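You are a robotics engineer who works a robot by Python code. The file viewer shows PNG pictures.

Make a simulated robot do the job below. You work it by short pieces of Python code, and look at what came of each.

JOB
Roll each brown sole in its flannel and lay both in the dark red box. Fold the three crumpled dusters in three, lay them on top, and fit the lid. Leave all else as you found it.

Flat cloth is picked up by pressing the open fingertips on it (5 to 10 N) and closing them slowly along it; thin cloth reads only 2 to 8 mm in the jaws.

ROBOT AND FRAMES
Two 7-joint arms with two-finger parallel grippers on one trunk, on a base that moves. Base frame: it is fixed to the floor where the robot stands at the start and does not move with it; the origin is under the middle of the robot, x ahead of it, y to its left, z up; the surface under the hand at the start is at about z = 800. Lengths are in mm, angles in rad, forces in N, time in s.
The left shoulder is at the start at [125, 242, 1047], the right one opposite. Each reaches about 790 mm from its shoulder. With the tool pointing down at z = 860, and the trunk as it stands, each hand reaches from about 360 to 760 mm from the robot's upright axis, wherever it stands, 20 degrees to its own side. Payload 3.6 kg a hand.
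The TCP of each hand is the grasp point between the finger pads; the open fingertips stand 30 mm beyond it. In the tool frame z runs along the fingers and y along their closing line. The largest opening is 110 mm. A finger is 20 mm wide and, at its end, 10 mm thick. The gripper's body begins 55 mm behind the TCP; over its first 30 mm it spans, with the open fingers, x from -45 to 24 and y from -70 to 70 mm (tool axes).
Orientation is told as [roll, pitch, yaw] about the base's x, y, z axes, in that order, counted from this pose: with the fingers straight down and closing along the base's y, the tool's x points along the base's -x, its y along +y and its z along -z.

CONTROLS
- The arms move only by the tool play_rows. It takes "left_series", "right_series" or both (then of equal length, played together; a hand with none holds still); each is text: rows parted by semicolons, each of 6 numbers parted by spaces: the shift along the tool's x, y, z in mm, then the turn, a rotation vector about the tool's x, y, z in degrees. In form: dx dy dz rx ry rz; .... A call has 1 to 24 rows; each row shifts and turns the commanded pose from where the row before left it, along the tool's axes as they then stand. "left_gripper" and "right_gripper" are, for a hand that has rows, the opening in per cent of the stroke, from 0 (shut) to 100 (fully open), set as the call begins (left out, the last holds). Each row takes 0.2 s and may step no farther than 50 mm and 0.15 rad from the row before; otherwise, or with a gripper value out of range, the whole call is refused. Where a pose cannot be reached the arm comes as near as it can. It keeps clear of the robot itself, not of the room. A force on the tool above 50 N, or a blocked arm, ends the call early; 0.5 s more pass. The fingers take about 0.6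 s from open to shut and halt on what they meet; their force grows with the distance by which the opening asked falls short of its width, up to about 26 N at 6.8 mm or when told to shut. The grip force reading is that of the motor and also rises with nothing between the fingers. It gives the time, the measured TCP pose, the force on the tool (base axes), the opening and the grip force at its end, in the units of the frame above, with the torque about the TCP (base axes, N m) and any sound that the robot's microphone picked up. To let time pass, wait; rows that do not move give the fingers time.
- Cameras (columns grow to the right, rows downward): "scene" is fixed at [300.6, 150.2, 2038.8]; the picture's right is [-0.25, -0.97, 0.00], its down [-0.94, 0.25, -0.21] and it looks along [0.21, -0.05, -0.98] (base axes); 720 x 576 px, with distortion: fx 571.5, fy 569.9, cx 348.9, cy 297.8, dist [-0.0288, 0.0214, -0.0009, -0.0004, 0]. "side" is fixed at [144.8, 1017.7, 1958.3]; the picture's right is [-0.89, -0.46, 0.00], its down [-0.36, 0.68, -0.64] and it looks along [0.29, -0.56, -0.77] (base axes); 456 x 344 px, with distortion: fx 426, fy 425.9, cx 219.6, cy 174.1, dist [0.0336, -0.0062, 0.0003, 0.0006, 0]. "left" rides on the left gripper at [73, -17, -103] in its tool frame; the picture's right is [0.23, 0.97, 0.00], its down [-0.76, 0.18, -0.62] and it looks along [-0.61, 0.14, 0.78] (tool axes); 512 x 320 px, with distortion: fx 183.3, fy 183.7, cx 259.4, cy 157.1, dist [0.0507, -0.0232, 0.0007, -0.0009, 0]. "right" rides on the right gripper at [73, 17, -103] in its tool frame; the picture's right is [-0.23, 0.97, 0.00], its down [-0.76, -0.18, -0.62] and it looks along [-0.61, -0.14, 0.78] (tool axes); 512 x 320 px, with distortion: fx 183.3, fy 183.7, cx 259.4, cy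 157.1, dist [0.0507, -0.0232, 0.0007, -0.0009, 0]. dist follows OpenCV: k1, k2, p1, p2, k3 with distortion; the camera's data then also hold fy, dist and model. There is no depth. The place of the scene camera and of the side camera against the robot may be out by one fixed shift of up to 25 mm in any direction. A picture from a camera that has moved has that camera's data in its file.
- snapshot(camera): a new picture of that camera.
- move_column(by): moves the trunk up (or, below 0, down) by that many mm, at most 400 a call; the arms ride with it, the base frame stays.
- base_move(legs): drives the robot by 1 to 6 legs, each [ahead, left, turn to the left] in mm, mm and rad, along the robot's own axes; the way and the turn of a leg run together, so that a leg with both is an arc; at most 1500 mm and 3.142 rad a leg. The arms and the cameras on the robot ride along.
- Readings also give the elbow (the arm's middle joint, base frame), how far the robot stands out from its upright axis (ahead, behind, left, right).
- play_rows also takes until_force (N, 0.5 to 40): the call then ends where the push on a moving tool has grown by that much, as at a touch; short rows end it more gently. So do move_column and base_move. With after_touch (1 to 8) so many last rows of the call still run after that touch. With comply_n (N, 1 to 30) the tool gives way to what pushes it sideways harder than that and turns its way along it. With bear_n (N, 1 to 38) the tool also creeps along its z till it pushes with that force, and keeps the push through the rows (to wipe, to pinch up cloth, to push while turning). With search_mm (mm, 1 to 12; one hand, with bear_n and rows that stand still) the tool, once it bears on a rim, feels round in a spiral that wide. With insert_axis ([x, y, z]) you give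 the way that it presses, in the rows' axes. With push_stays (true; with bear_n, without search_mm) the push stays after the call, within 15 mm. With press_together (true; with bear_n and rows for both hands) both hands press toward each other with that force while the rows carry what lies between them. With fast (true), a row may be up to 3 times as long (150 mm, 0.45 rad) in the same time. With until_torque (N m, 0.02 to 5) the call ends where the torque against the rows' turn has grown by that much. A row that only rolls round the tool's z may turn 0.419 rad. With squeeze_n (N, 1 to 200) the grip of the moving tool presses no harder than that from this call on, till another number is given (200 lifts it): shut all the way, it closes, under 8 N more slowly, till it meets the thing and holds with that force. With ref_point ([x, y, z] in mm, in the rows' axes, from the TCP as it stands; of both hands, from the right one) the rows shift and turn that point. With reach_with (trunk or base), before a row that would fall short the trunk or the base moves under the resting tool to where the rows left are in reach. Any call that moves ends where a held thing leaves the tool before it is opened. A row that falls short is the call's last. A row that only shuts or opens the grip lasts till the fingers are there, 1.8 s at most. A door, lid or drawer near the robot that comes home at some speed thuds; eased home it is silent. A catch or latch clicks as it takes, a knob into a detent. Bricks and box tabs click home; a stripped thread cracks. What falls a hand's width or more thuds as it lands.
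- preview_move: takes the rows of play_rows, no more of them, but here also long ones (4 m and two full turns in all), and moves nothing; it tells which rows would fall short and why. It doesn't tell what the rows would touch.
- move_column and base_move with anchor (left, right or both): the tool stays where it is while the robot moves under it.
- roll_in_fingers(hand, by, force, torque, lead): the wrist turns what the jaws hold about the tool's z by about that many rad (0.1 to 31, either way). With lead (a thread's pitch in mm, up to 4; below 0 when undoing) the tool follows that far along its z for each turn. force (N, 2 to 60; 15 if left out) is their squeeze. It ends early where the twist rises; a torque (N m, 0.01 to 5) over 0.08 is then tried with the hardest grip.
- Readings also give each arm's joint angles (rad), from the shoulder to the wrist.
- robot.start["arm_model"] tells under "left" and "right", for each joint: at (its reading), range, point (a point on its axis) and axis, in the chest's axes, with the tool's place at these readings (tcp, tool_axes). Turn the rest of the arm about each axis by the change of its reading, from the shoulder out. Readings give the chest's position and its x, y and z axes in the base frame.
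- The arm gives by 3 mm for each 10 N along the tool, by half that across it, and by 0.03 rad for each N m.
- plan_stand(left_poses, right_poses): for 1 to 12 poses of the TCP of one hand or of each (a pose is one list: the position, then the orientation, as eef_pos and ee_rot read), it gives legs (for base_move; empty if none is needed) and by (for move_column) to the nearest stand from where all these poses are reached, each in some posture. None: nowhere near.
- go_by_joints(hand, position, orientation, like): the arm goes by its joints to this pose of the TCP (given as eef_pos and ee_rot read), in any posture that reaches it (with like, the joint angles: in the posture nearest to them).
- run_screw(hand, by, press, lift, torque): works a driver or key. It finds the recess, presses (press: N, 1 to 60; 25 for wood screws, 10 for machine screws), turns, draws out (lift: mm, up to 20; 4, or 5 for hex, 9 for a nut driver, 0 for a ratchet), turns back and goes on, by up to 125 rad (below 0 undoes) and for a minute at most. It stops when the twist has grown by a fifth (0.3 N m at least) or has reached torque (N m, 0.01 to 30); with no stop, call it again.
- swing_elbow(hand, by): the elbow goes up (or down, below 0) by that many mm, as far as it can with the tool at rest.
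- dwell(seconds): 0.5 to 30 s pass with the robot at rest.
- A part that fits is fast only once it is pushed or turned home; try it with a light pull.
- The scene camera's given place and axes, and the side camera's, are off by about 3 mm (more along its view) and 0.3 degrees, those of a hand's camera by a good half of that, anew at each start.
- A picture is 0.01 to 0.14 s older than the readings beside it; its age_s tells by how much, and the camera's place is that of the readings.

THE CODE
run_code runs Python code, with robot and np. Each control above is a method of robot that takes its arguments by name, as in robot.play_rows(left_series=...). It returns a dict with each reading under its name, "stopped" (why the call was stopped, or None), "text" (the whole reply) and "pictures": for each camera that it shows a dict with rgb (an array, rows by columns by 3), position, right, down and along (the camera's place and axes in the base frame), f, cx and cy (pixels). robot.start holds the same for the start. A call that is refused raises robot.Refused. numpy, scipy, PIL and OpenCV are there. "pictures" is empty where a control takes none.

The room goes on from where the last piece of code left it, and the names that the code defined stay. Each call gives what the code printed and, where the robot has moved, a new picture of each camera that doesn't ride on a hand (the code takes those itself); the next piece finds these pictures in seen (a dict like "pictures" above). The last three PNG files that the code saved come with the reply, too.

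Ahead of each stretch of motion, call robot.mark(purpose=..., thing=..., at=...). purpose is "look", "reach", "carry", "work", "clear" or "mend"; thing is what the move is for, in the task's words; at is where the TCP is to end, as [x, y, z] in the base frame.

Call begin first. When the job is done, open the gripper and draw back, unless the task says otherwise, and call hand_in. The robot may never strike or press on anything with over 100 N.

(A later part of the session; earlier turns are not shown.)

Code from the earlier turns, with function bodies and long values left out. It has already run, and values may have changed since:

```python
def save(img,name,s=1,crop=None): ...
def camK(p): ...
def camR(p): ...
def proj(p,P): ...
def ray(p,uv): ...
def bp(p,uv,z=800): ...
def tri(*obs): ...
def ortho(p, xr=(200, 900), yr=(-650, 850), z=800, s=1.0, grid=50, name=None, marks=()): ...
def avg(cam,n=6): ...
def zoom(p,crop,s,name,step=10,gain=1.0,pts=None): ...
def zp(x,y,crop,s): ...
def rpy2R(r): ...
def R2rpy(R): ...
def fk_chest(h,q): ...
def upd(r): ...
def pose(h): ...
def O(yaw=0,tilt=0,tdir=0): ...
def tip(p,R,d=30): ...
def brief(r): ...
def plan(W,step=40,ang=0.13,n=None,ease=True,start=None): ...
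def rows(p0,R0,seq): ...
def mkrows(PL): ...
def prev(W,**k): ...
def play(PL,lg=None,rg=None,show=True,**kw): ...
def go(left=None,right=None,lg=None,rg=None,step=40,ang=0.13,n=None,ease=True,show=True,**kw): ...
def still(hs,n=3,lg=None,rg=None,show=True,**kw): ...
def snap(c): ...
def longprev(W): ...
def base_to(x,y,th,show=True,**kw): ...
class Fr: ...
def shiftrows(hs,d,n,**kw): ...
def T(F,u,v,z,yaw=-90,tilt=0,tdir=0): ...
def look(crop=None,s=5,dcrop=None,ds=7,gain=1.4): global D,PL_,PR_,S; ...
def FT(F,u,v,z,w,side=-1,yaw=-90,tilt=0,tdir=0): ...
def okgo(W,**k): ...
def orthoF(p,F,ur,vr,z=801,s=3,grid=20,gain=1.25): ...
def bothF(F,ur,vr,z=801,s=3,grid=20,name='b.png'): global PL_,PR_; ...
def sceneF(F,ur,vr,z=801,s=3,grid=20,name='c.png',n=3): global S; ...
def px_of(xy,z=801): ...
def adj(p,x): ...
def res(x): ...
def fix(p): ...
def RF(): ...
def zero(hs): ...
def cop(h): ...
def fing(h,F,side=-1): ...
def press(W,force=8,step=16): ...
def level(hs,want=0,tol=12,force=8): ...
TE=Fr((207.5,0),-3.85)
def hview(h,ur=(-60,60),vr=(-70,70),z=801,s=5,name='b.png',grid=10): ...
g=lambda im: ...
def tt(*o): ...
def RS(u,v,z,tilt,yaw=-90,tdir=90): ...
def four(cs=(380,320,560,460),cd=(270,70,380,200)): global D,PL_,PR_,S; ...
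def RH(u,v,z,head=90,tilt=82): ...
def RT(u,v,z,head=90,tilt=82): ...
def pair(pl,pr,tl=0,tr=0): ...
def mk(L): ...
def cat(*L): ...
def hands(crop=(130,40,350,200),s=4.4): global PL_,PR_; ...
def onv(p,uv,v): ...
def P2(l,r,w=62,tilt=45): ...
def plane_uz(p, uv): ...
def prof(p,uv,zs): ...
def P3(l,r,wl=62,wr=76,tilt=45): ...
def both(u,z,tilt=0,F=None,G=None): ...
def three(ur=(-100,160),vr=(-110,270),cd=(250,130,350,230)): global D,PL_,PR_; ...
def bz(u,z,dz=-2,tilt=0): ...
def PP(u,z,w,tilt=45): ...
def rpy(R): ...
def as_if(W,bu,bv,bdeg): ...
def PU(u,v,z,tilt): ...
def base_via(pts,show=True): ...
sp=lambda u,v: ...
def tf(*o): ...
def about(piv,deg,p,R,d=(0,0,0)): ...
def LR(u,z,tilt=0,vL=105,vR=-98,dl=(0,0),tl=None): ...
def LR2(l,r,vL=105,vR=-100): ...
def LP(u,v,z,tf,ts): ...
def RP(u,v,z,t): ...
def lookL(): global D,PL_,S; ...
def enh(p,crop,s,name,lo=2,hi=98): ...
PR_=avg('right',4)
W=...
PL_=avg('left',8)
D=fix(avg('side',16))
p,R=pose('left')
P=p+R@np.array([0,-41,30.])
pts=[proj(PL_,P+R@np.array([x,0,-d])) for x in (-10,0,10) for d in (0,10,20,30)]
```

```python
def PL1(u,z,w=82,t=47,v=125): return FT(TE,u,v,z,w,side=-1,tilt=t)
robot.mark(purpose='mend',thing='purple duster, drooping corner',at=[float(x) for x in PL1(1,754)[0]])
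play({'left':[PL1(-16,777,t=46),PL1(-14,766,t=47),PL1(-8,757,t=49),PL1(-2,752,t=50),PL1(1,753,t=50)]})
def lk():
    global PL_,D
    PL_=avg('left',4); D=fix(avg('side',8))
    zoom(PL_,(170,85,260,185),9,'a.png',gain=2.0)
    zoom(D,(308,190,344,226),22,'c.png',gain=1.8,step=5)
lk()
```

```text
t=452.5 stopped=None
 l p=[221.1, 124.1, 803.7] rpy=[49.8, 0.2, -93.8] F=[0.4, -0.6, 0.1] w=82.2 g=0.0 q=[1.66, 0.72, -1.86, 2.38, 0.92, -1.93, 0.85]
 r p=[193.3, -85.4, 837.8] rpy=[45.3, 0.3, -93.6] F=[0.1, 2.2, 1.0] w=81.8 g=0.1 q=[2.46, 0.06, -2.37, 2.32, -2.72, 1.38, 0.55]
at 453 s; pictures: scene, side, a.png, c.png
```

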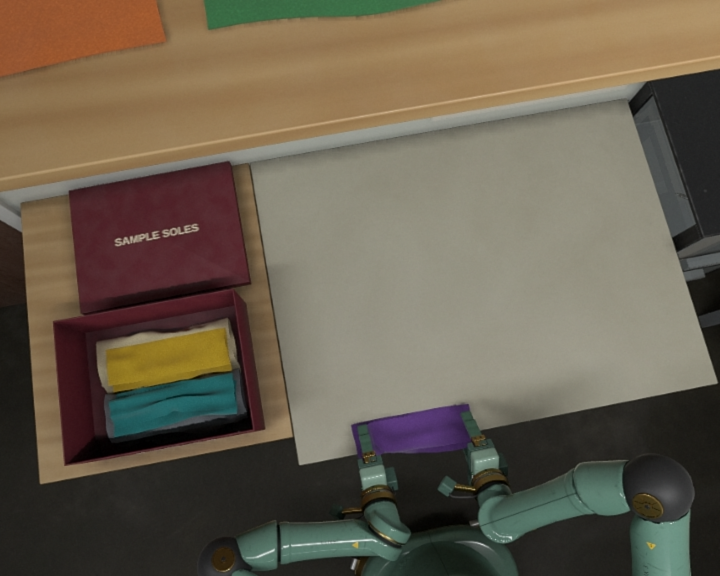

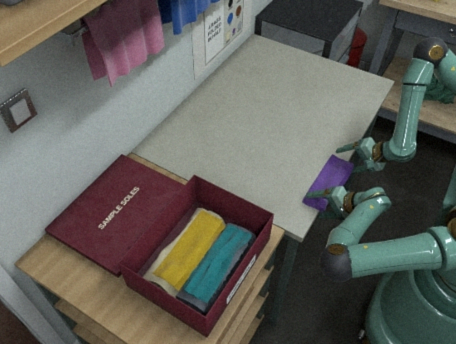

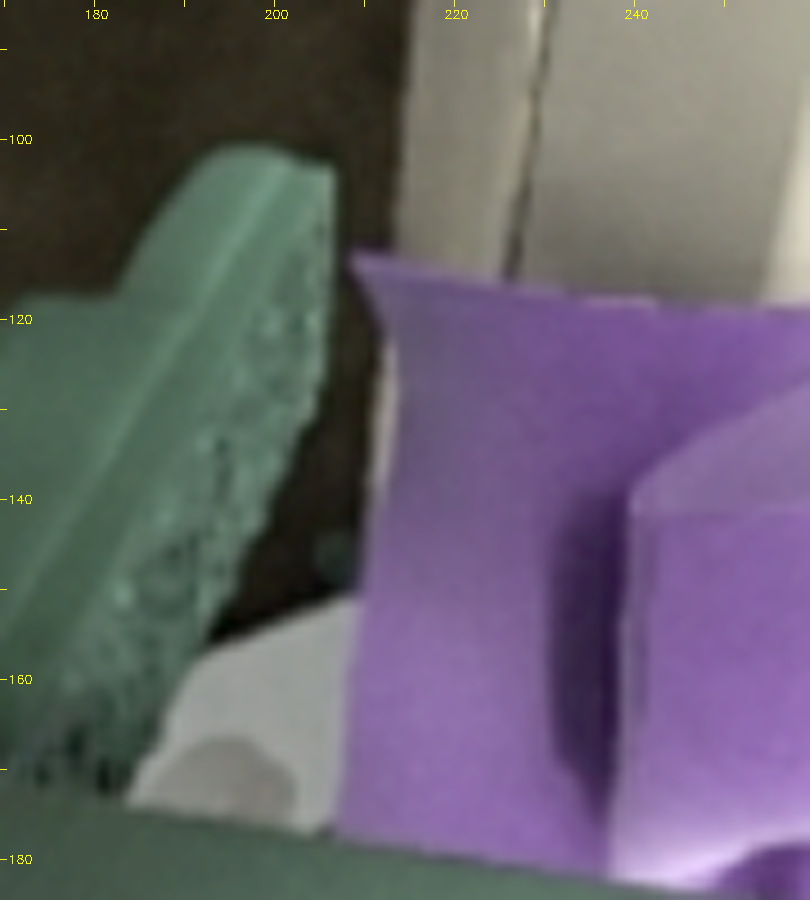

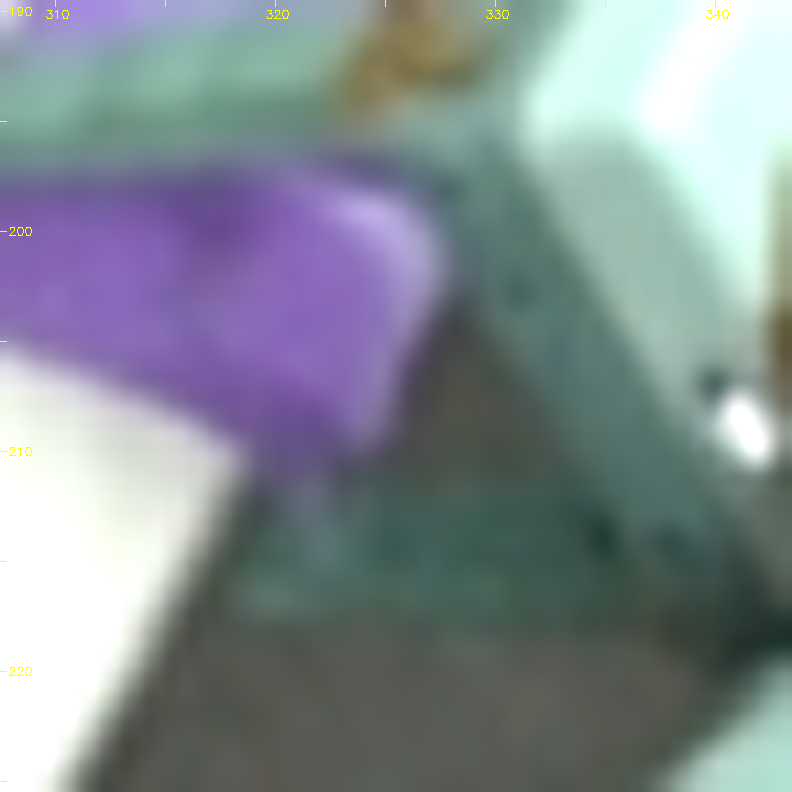

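```python
p,R=pose('left'); P=p+R@np.array([0,-41,30.])
print(tt((PL_,(208.5,113)),(D,(322,215))))
for uv in ((208.5,113),(213,127),(211.5,140),(209,155),(207.5,170)):
    for v in (143,138,134,129,124,119,114,109,104,99):
        X=onv(PL_,uv,v); r=np.hypot(X[0]+3,X[2]-801)
        if 24<r<36: print('L',uv,X.round(0),round(r),(R.T@(TE(*X)-P)).round(0))
print('edge',TE.inv(bp(PL_,(255,112),800)))
```

```text
(array([-17.4, 141.4, 776.5]), [2.3, 2.3])
L (208.5, 113) [-17. 143. 775.] 30 [ 18.   4. -28.]
L (208.5, 113) [-11. 138. 767.] 35 [ 13.   3. -19.]
L (213, 127) [-25. 143. 789.] 25 [ 18.  10. -43.]
L (213, 127) [-20. 138. 782.] 25 [ 13.   9. -35.]
L (213, 127) [-15. 134. 777.] 27 [  9.   8. -29.]
L (213, 127) [-10. 129. 771.] 31 [  4.   6. -20.]
L (211.5, 140) [-34. 143. 798.] 31 [ 18.  11. -56.]
L (211.5, 140) [-29. 138. 792.] 27 [ 13.  10. -49.]
L (211.5, 140) [-25. 134. 788.] 26 [  9.  10. -43.]
L (211.5, 140) [-20. 129. 783.] 25 [  4.   8. -36.]
L (211.5, 140) [-16. 124. 777.] 27 [ -1.   7. -29.]
L (211.5, 140) [-11. 119. 772.] 30 [ -6.   6. -22.]
L (211.5, 140) [ -6. 114. 767.] 35 [-11.   5. -15.]
L (209, 155) [-38. 138. 802.] 35 [ 13.  12. -62.]
L (209, 155) [-35. 134. 798.] 32 [  9.  11. -57.]
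L (209, 155) [-31. 129. 794.] 29 [  4.  10. -51.]
L (209, 155) [-27. 124. 789.] 27 [ -1.   9. -45.]
L (209, 155) [-23. 119. 784.] 26 [ -6.   8. -39.]
L (209, 155) [-19. 114. 780.] 27 [-11.   7. -33.]
L (209, 155) [-15. 109. 775.] 28 [-16.   6. -27.]
L (209, 155) [-11. 104. 771.] 31 [-21.   5. -21.]
L (209, 155) [ -7.  99. 766.] 35 [-26.   4. -15.]
L (207.5, 170) [-39. 129. 803.] 36 [  4.  12. -63.]
L (207.5, 170) [-36. 124. 799.] 33 [ -1.  11. -58.]
L (207.5, 170) [-32. 119. 795.] 30 [ -6.  10. -53.]
L (207.5, 170) [-29. 114. 791.] 28 [-11.   9. -48.]
L (207.5, 170) [-25. 109. 787.] 26 [-16.   9. -43.]
L (207.5, 170) [-22. 104. 783.] 26 [-21.   8. -38.]
L (207.5, 170) [-19.  99. 779.] 27 [-26.   7. -32.]
edge [ -5.5 153.4 800. ]
at 453 s; pictures: none, as the robot has not moved
```

```python
for nm,pic,uv in (('L side bottom',PL_,(227,108)),('L band bottom',PL_,(213.7,108))):
    d=ray(pic,uv)[0]; o=pic['position']; out=[]
    for u in (-5,5,15,30,45,60,90):
        t=(u-TE.inv(o)[0])/(d@TE.u); out.append(TE.inv(o+t*d).round(0).tolist())
    print(nm,out)
print('earlier band bottom: (-3,771),(5,762),(15,750),(30,733),(60,698)')
print(TE.inv(PL_['position']))
save(g(PL_['rgb']),'a.png',2)
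```

```text
L side bottom [[-5.0, 145.0, 777.0], [5.0, 139.0, 768.0], [15.0, 132.0, 758.0], [30.0, 122.0, 743.0], [45.0, 112.0, 728.0], [60.0, 103.0, 713.0], [90.0, 83.0, 683.0]]
L band bottom [[-5.0, 139.0, 765.0], [5.0, 132.0, 753.0], [15.0, 125.0, 742.0], [30.0, 114.0, 725.0], [45.0, 103.0, 707.0], [60.0, 92.0, 690.0], [90.0, 70.0, 656.0]]
earlier band bottom: (-3,771),(5,762),(15,750),(30,733),(60,698)
[-85.3 197.8 857.1]
at 453 s; pictures: a.png
```

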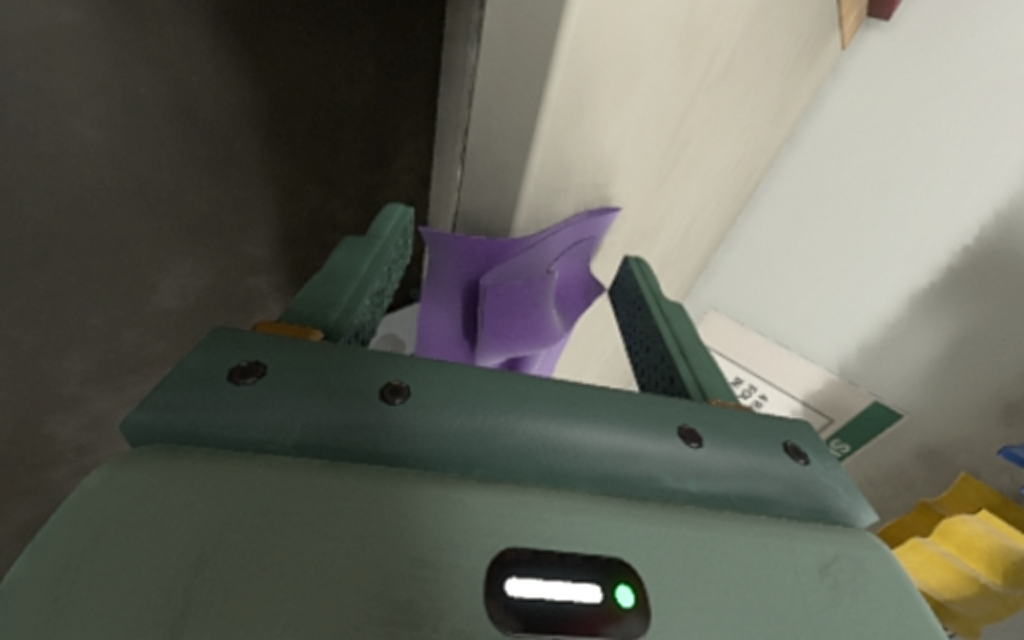

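```python
W={'left':[PL1(0,754,t=53,v=116),PL1(-1,758,t=55,v=105),PL1(-2,765,t=55,v=103),PL1(-6,769,t=55,v=103),PL1(-11,774,t=54,v=103),PL1(-14,781,t=52,v=103),PL1(-14,789,t=49,v=104)]}
robot.mark(purpose='mend',thing='purple duster, drooping corner',at=[float(x) for x in W['left'][-1][0]])
r=robot.preview_move(left_series='; '.join(rows(*pose('left'),W['left']))); print(r['text'])
if 'every row' in r['text']:
    play(W); lk()
```

```text
every row is in reach
t=454.3 stopped=None
 l p=[204.7, 104.5, 839.3] rpy=[48.9, 0.0, -93.9] F=[0.0, -0.6, -0.2] w=82.2 g=0.1 q=[1.68, 0.65, -1.74, 2.44, 1.15, -2.12, 0.94]
 r p=[193.2, -85.4, 837.7] rpy=[45.3, 0.3, -93.6] F=[0.0, 2.1, 1.2] w=81.8 g=0.0 q=[2.45, 0.05, -2.38, 2.32, -2.73, 1.38, 0.55]
at 454 s; pictures: scene, side, a.png, c.png
```

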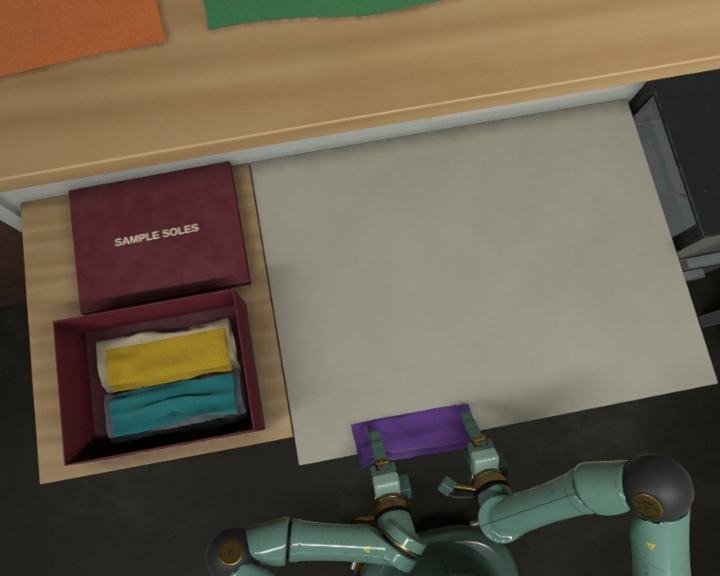

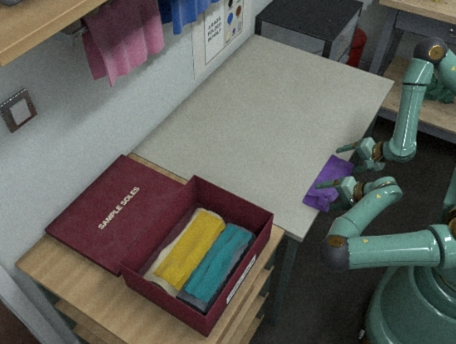

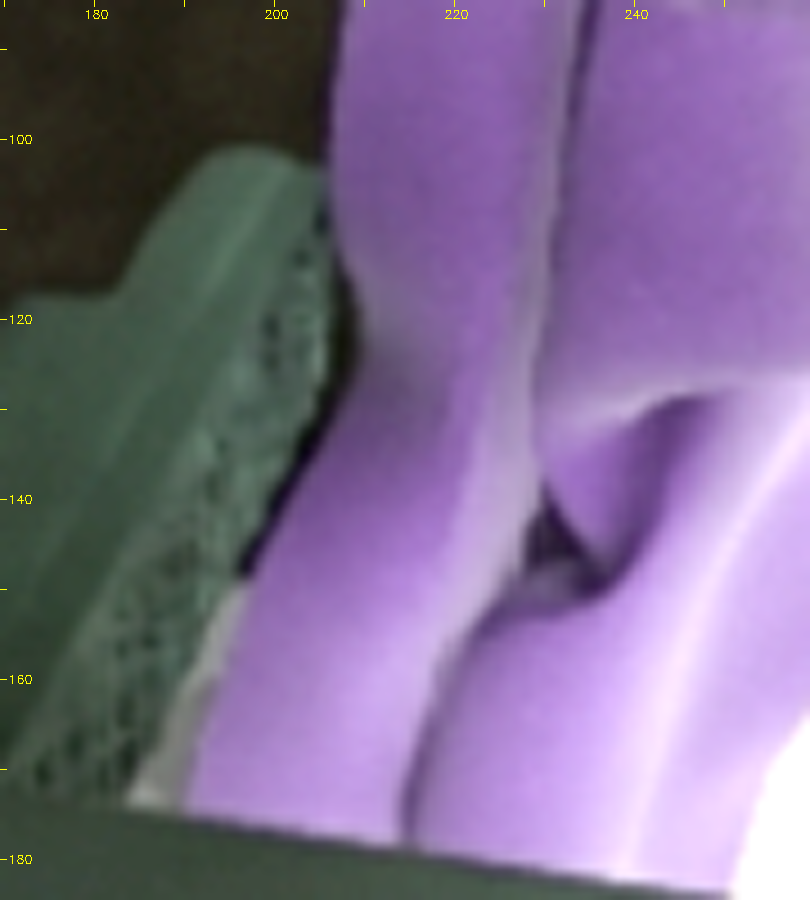

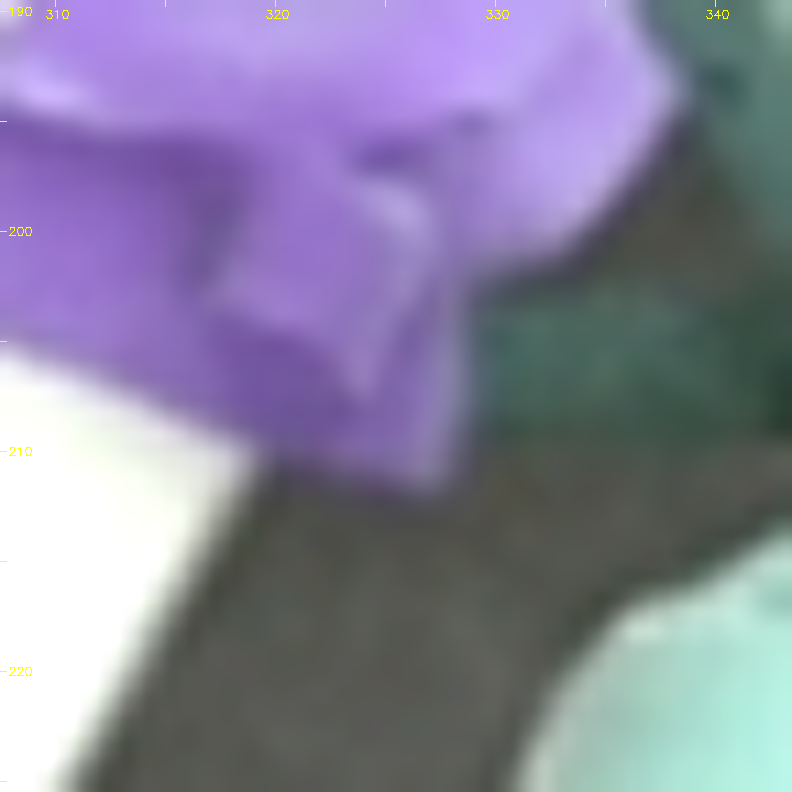

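```python
def PR1(u,z,w=82,t=47,v=-86): return FT(TE,u,v,z,w,side=-1,tilt=t)
W={'left':[PL1(-20,791,t=51,v=104),PL1(-26,795,t=53,v=104),PL1(-28,802,t=55,v=104),PL1(-27,809,t=55,v=105)],
   'right':[PR1(-17,790,t=45),PR1(-18,793,t=45),PR1(-18,796,t=45),PR1(-17,799,t=45)]}
robot.mark(purpose='reach',thing='purple duster, folded edge',at=[float(x) for x in W['left'][-1][0]])
r=robot.preview_move(**{h+'_series':'; '.join(rows(*pose(h),W[h])) for h in W}); print(r['text'])
if 'every row' in r['text']:
    play(W); lk(); PR_=avg('right',3); zoom(PR_,(160,85,270,185),8,'b.png',gain=2.0)
```

```text
left hand would fall short: row 3 (row 3: joint 4 at its end (1 is at the shoulder); short by 8.0 mm and 0.035 rad; the last pose is in reach with the trunk moved by 50.0 mm; with reach_with the robot looks for a place from which the rows are in reach)
at 454 s; pictures: scene, side
```

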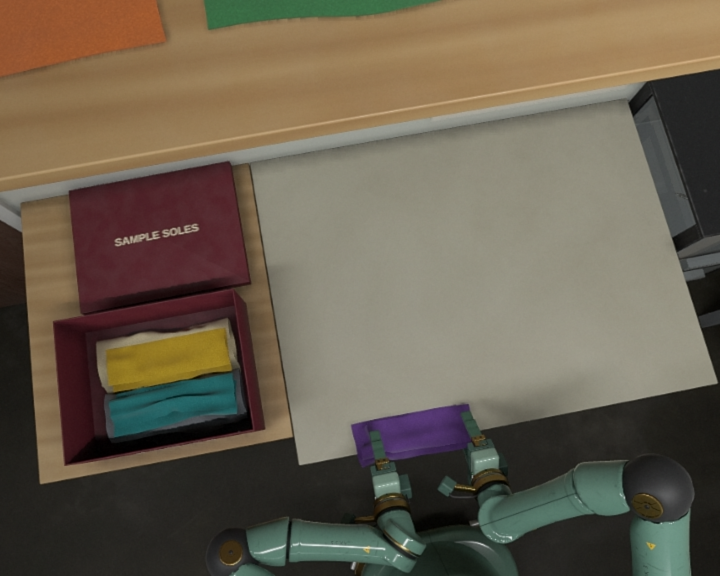

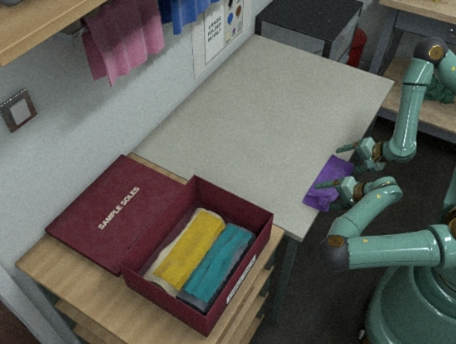

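```python
for tl in (50,48,46):
    W={'left':[PL1(-20,791,t=49,v=104),PL1(-26,795,t=tl,v=104),PL1(-28,802,t=tl,v=104),PL1(-26,811,t=tl,v=105)],
       'right':[PR1(-17,790,t=45),PR1(-18,793,t=45),PR1(-18,796,t=45),PR1(-17,799,t=45)]}
    r=robot.preview_move(**{h+'_series':'; '.join(rows(*pose(h),W[h])) for h in W}); print(tl,r['text'])
    if 'every row' in r['text']:
        robot.mark(purpose='reach',thing='purple duster, folded edge',at=[float(x) for x in W['left'][-1][0]])
        play(W); lk(); PR_=avg('right',3); zoom(PR_,(160,85,270,185),8,'b.png',gain=2.0); break
```

```text
50 every row is in reach
t=455.7 stopped=None
 l p=[192.5, 106.4, 861.9] rpy=[50.3, 0.3, -93.9] F=[0.5, -0.5, -0.1] w=82.2 g=0.2 q=[1.74, 0.64, -1.74, 2.51, 1.26, -2.22, 1.04]
 r p=[192.5, -85.4, 849.1] rpy=[44.7, -0.1, -93.6] F=[0.1, 2.3, 1.1] w=81.8 g=0.0 q=[2.48, 0.07, -2.35, 2.33, -2.67, 1.37, 0.52]
at 456 s; pictures: scene, side, a.png, c.png, b.png
```

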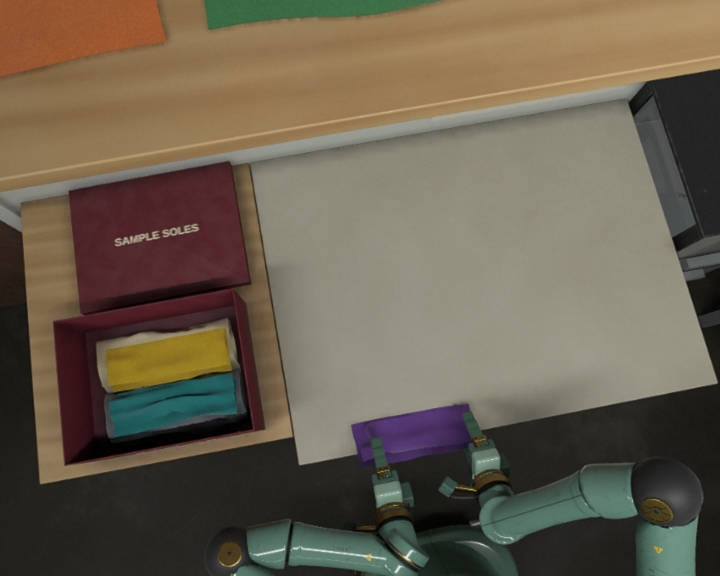

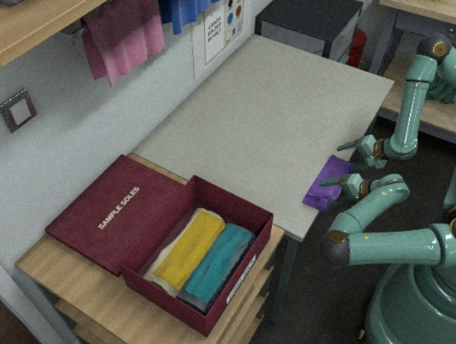

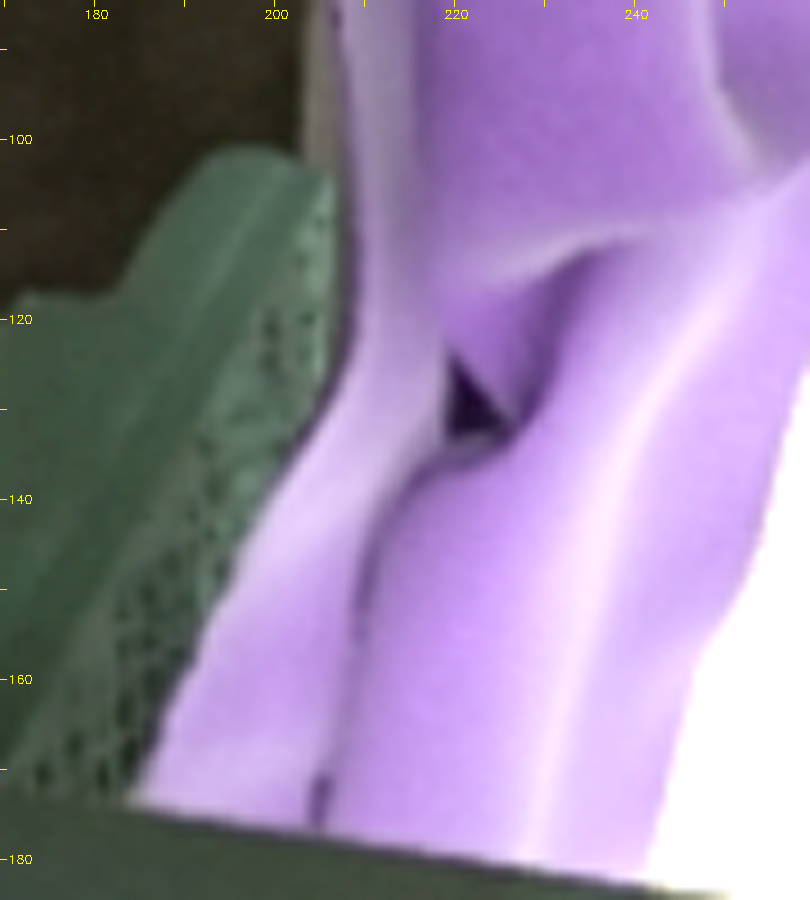

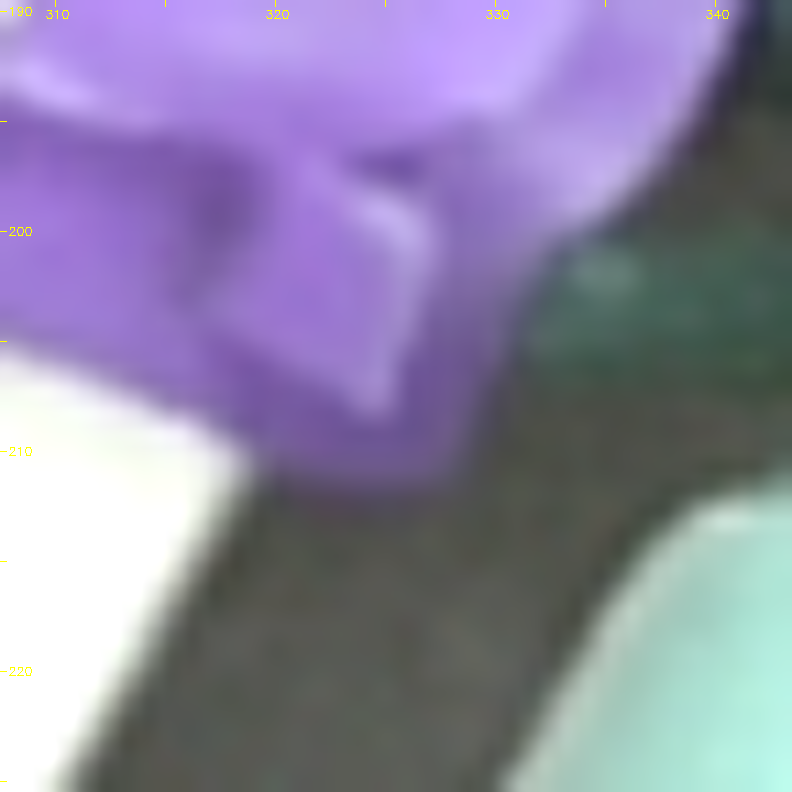

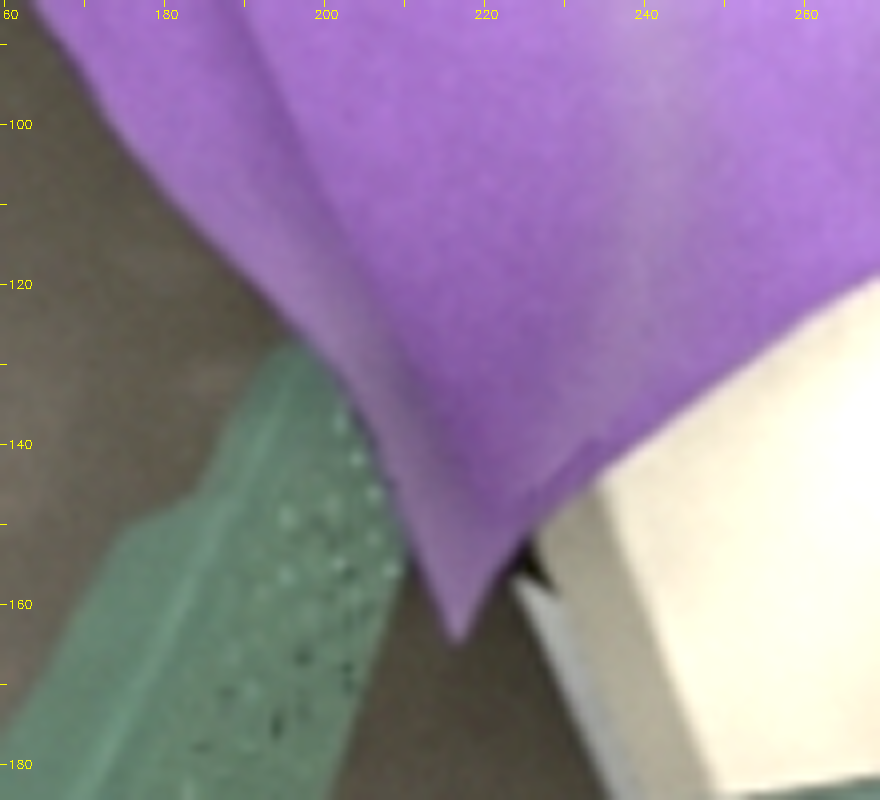

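```python
W={'left':[PL1(-21,808,t=50,v=107),PL1(-16,805,t=49,v=111),PL1(-12,802,t=48,v=115),PL1(-10,800,t=47,v=119)],
   'right':[PR1(-16,801,t=45),PR1(-14,802,t=45),PR1(-12,801,t=45),PR1(-10,800,t=45)]}
robot.mark(purpose='reach',thing='purple duster, folded edge',at=[float(x) for x in W['left'][-1][0]])
r=robot.preview_move(**{h+'_series':'; '.join(rows(*pose(h),W[h])) for h in W}); print(r['text'])
if 'every row' in r['text']:
    play(W); lk(); PR_=avg('right',3); zoom(PR_,(160,85,270,185),8,'b.png',gain=2.0)
```

```text
every row is in reach
t=456.8 stopped=None
 l p=[211.2, 118.9, 850.2] rpy=[47.2, -0.1, -93.8] F=[0.1, -0.5, 0.0] w=82.2 g=0.1 q=[1.72, 0.72, -1.71, 2.45, 1.19, -2.04, 0.86]
 r p=[200.1, -86.2, 850.3] rpy=[45.2, -0.2, -94.1] F=[-0.1, 2.4, 1.1] w=81.8 g=0.0 q=[2.48, 0.08, -2.36, 2.3, -2.67, 1.36, 0.5]
at 457 s; pictures: scene, side, a.png, c.png, b.png
```

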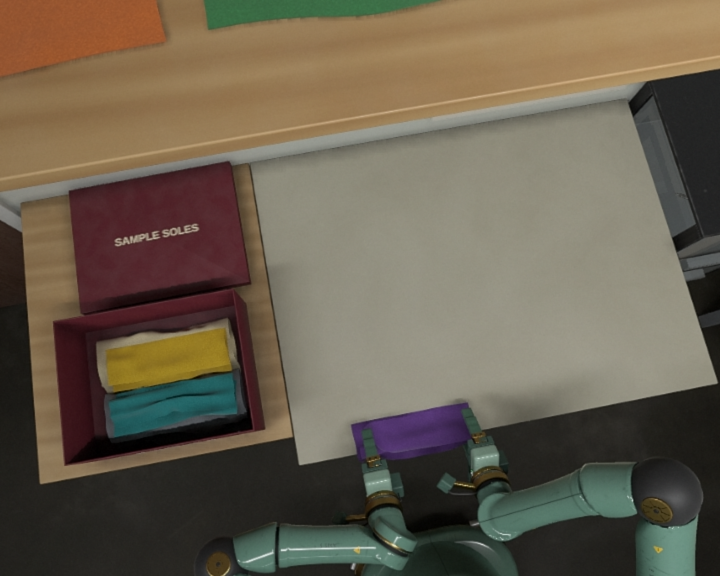

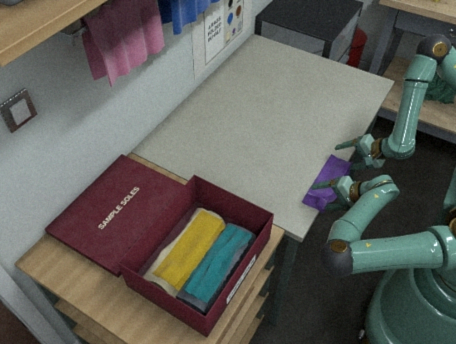

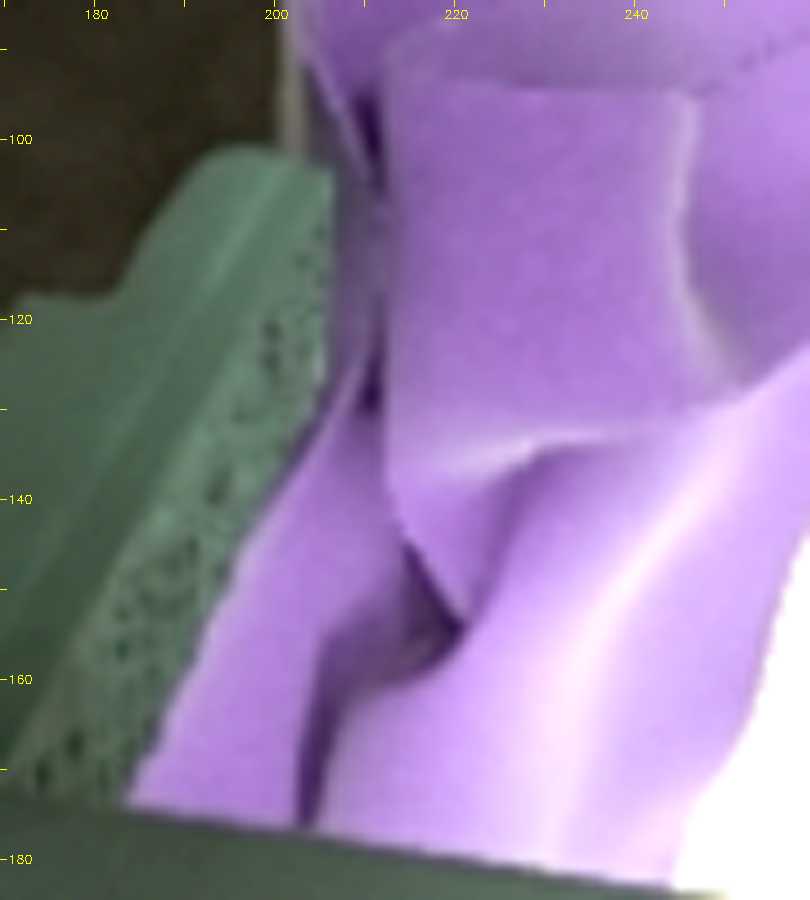

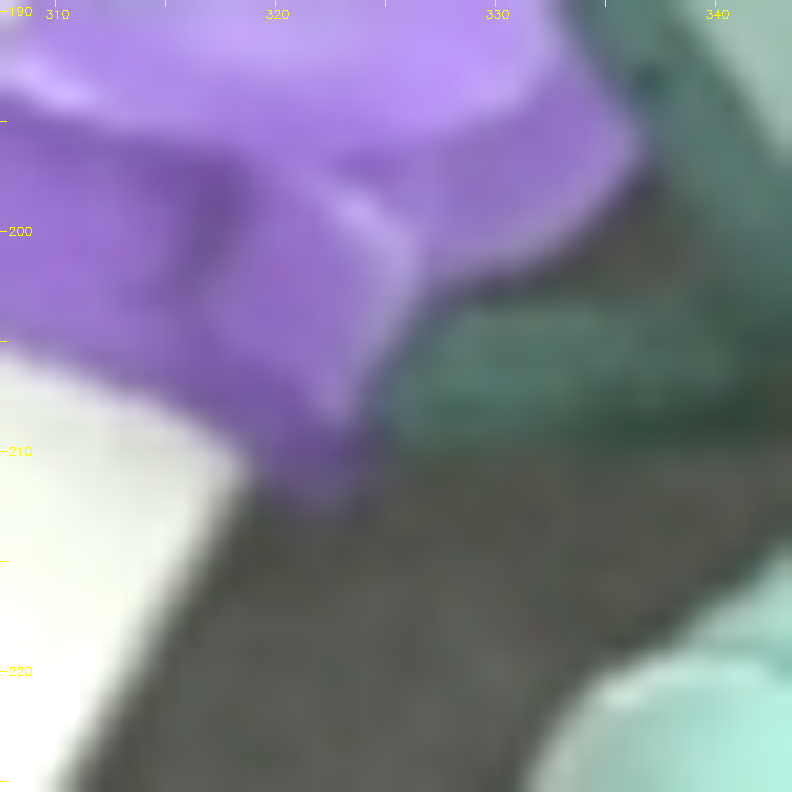

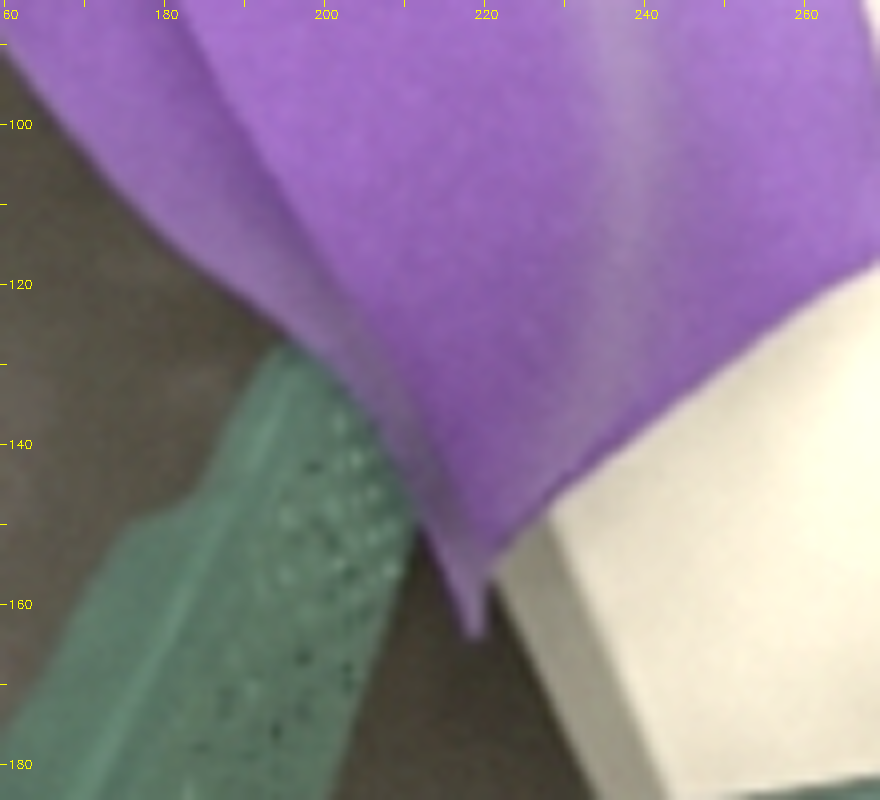

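```python
p,R=pose('left'); P=p+R@np.array([0,-41,30.])
for a,b in (((211,115),(325.5,205)),((209,125),(326.5,203)),((200,140),(331,201.5)),((203,90),(323,211)),((212.5,115),(325,204))):
    X,e=tri((PL_,a),(D,b)); print(a,TE.inv(X),e,(R.T@(X-P)).round(0))
sceneF(TE,(-60,90),(-130,170),803,3.4,10,'b.png',n=5)
zoom(PL_,(170,55,270,185),7,'a.png',gain=2.0)
zoom(D,(296,145,362,226),12,'c.png',gain=1.6,step=5)
```

```text
(211, 115) [-15.7 124.  810.5] [2.9, 2.9] [  5.   4. -11.]
(209, 125) [-14.9 113.5 808. ] [3.4, 3.4] [-5.  3. -9.]
(200, 140) [-25.1 103.9 811.8] [4.3, 4.3] [-15.  -1. -19.]
(203, 90) [-16.6 140.1 799.9] [0.8, 0.8] [21. -4. -5.]
(212.5, 115) [-12.8 121.6 809.4] [4.0, 4.0] [ 3.  5. -9.]
at 457 s; pictures: b.png, a.png, c.png
```

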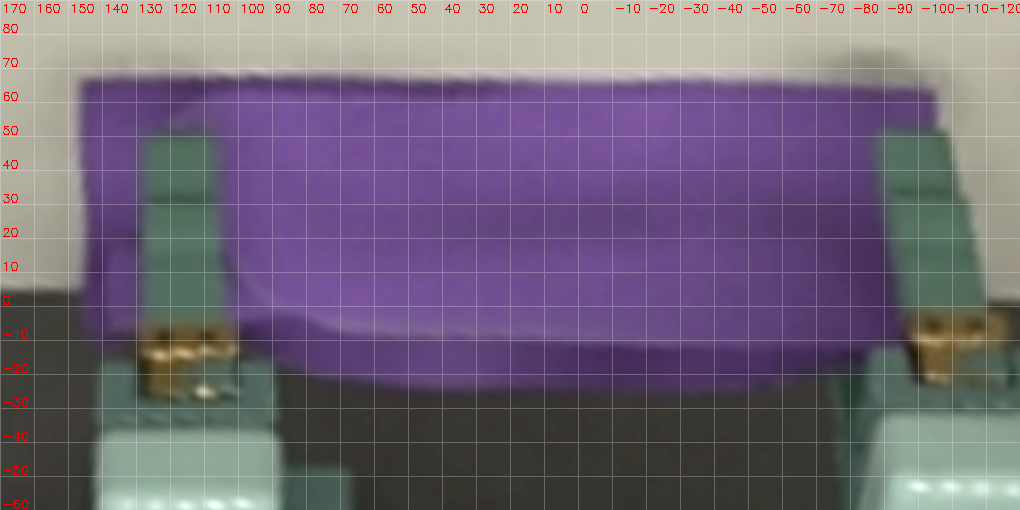

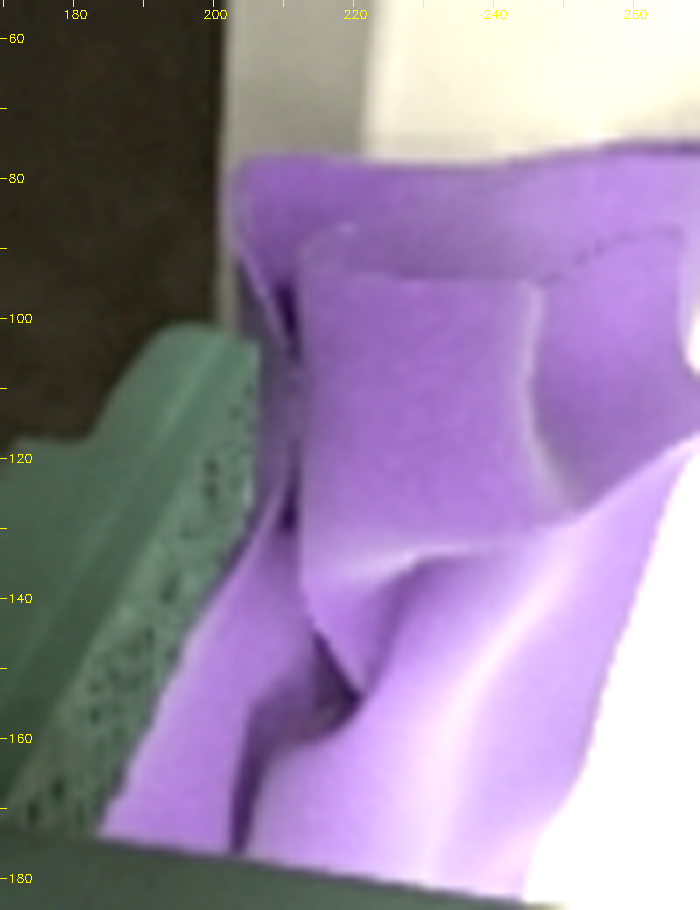

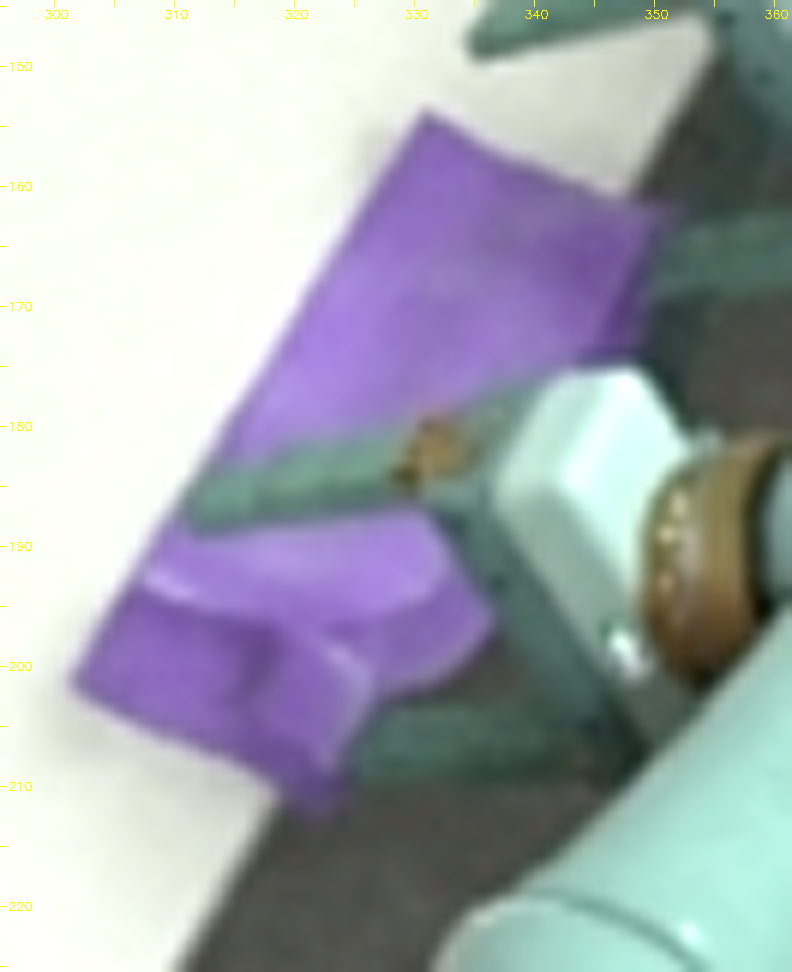

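```python
W={'left':[PL1(-16,796,t=47,v=119),PL1(-22,786,t=47,v=119),PL1(-22,773,t=48,v=118),PL1(-14,761,t=50,v=118),PL1(-4,756,t=52,v=118),PL1(2,757,t=52,v=118)]}
robot.mark(purpose='mend',thing='purple duster, drooping corner',at=[float(x) for x in W['left'][-1][0]])
r=robot.preview_move(**{h+'_series':'; '.join(rows(*pose(h),W[h])) for h in W}); print(r['text'])
if 'every row' in r['text']:
    play(W); lk()
```

```text
every row is in reach
t=458.5 stopped=None
 l p=[218.5, 117.3, 807.9] rpy=[51.6, 0.0, -93.7] F=[0.1, -0.7, -0.1] w=82.2 g=0.0 q=[1.61, 0.7, -1.81, 2.39, 0.91, -2.0, 0.86]
 r p=[200.0, -86.1, 850.3] rpy=[45.2, -0.2, -94.1] F=[-0.2, 2.7, 1.1] w=81.8 g=0.1 q=[2.48, 0.08, -2.36, 2.3, -2.67, 1.36, 0.5]
at 458 s; pictures: scene, side, a.png, c.png
```

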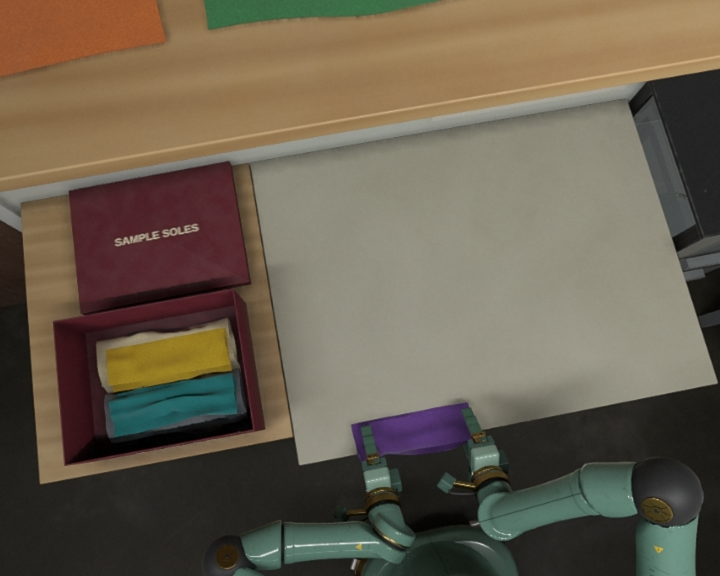

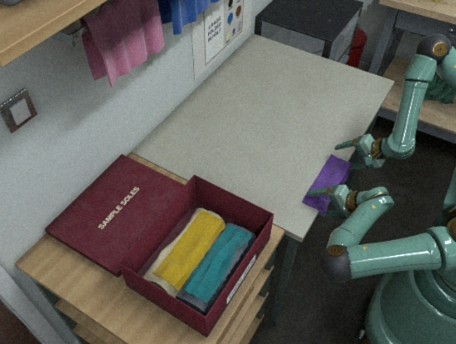

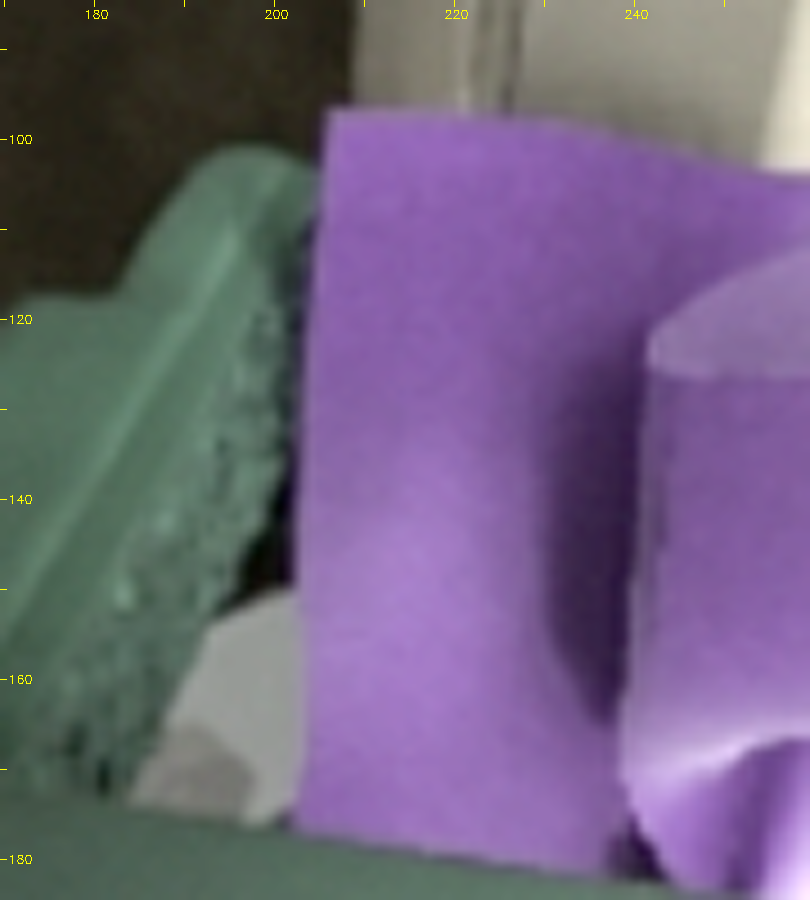

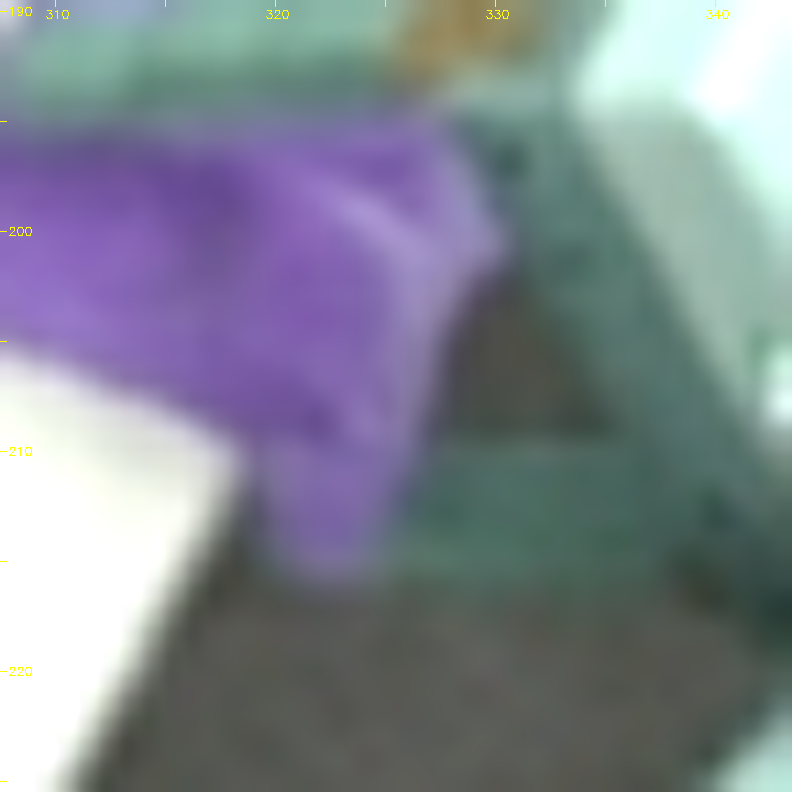

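```python
p,R=pose('left'); P=p+R@np.array([0,-41,30.])
print(tt((PL_,(206,96.5)),(D,(323,215.5))))
for uv in ((206,96.5),(204.5,112),(203.3,127),(202.5,142),(203.3,160)):
    for v in range(146,90,-3):
        X=onv(PL_,uv,v); r=np.hypot(X[0]+4,X[2]-801)
        if 27<r<33: print('L',uv,X.round(0),round(r),(R.T@(TE(*X)-P)).round(0))
print('edge',TE.inv(bp(PL_,(255,95),800)), fing('left',TE))
```

```text
(array([-21.9, 145.2, 781. ]), [2.6, 2.6])
L (206, 96.5) [-20. 146. 777.] 29 [ 28.   2. -29.]
L (206, 96.5) [-16. 143. 772.] 31 [ 25.   1. -22.]
L (204.5, 112) [-33. 146. 792.] 31 [ 28.   6. -48.]
L (204.5, 112) [-29. 143. 787.] 29 [ 25.   5. -42.]
L (204.5, 112) [-26. 140. 783.] 28 [ 22.   3. -37.]
L (204.5, 112) [-22. 137. 778.] 29 [ 19.   2. -31.]
L (204.5, 112) [-18. 134. 774.] 31 [ 16.   1. -25.]
L (203.3, 127) [-36. 140. 795.] 33 [ 22.   6. -52.]
L (203.3, 127) [-33. 137. 791.] 31 [ 19.   5. -48.]
L (203.3, 127) [-30. 134. 787.] 29 [ 16.   4. -43.]
L (203.3, 127) [-27. 131. 783.] 29 [ 13.   3. -38.]
L (203.3, 127) [-24. 128. 780.] 29 [ 10.   2. -33.]
L (203.3, 127) [-20. 125. 776.] 30 [  7.   1. -28.]
L (203.3, 127) [-17. 122. 772.] 32 [  4.   0. -24.]
L (202.5, 142) [-36. 131. 795.] 33 [ 13.   6. -53.]
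L (202.5, 142) [-34. 128. 792.] 31 [ 10.   6. -49.]
L (202.5, 142) [-31. 125. 788.] 30 [  7.   5. -45.]
L (202.5, 142) [-28. 122. 785.] 29 [  4.   4. -41.]
L (202.5, 142) [-26. 119. 782.] 29 [  1.   3. -36.]
L (202.5, 142) [-23. 116. 779.] 29 [ -2.   2. -32.]
L (202.5, 142) [-20. 113. 776.] 30 [ -5.   1. -28.]
L (202.5, 142) [-18. 110. 773.] 31 [ -8.   0. -24.]
L (203.3, 160) [-36. 119. 796.] 32 [  1.   7. -53.]
L (203.3, 160) [-34. 116. 793.] 31 [ -2.   7. -50.]
L (203.3, 160) [-32. 113. 791.] 29 [ -5.   6. -46.]
L (203.3, 160) [-29. 110. 788.] 28 [ -8.   5. -43.]
L (203.3, 160) [-27. 107. 786.] 28 [-11.   5. -40.]
L (203.3, 160) [-25. 104. 783.] 28 [-14.   4. -36.]
L (203.3, 160) [-23. 101. 780.] 28 [-17.   3. -33.]
L (203.3, 160) [-20.  98. 778.] 28 [-20.   3. -30.]
L (203.3, 160) [-18.  95. 775.] 29 [-23.   2. -26.]
L (203.3, 160) [-16.  92. 772.] 31 [-26.   1. -23.]
edge [ -5.8 154.3 800. ] [  1.1 117.8 757.1]
at 458 s; pictures: none, as the robot has not moved
```

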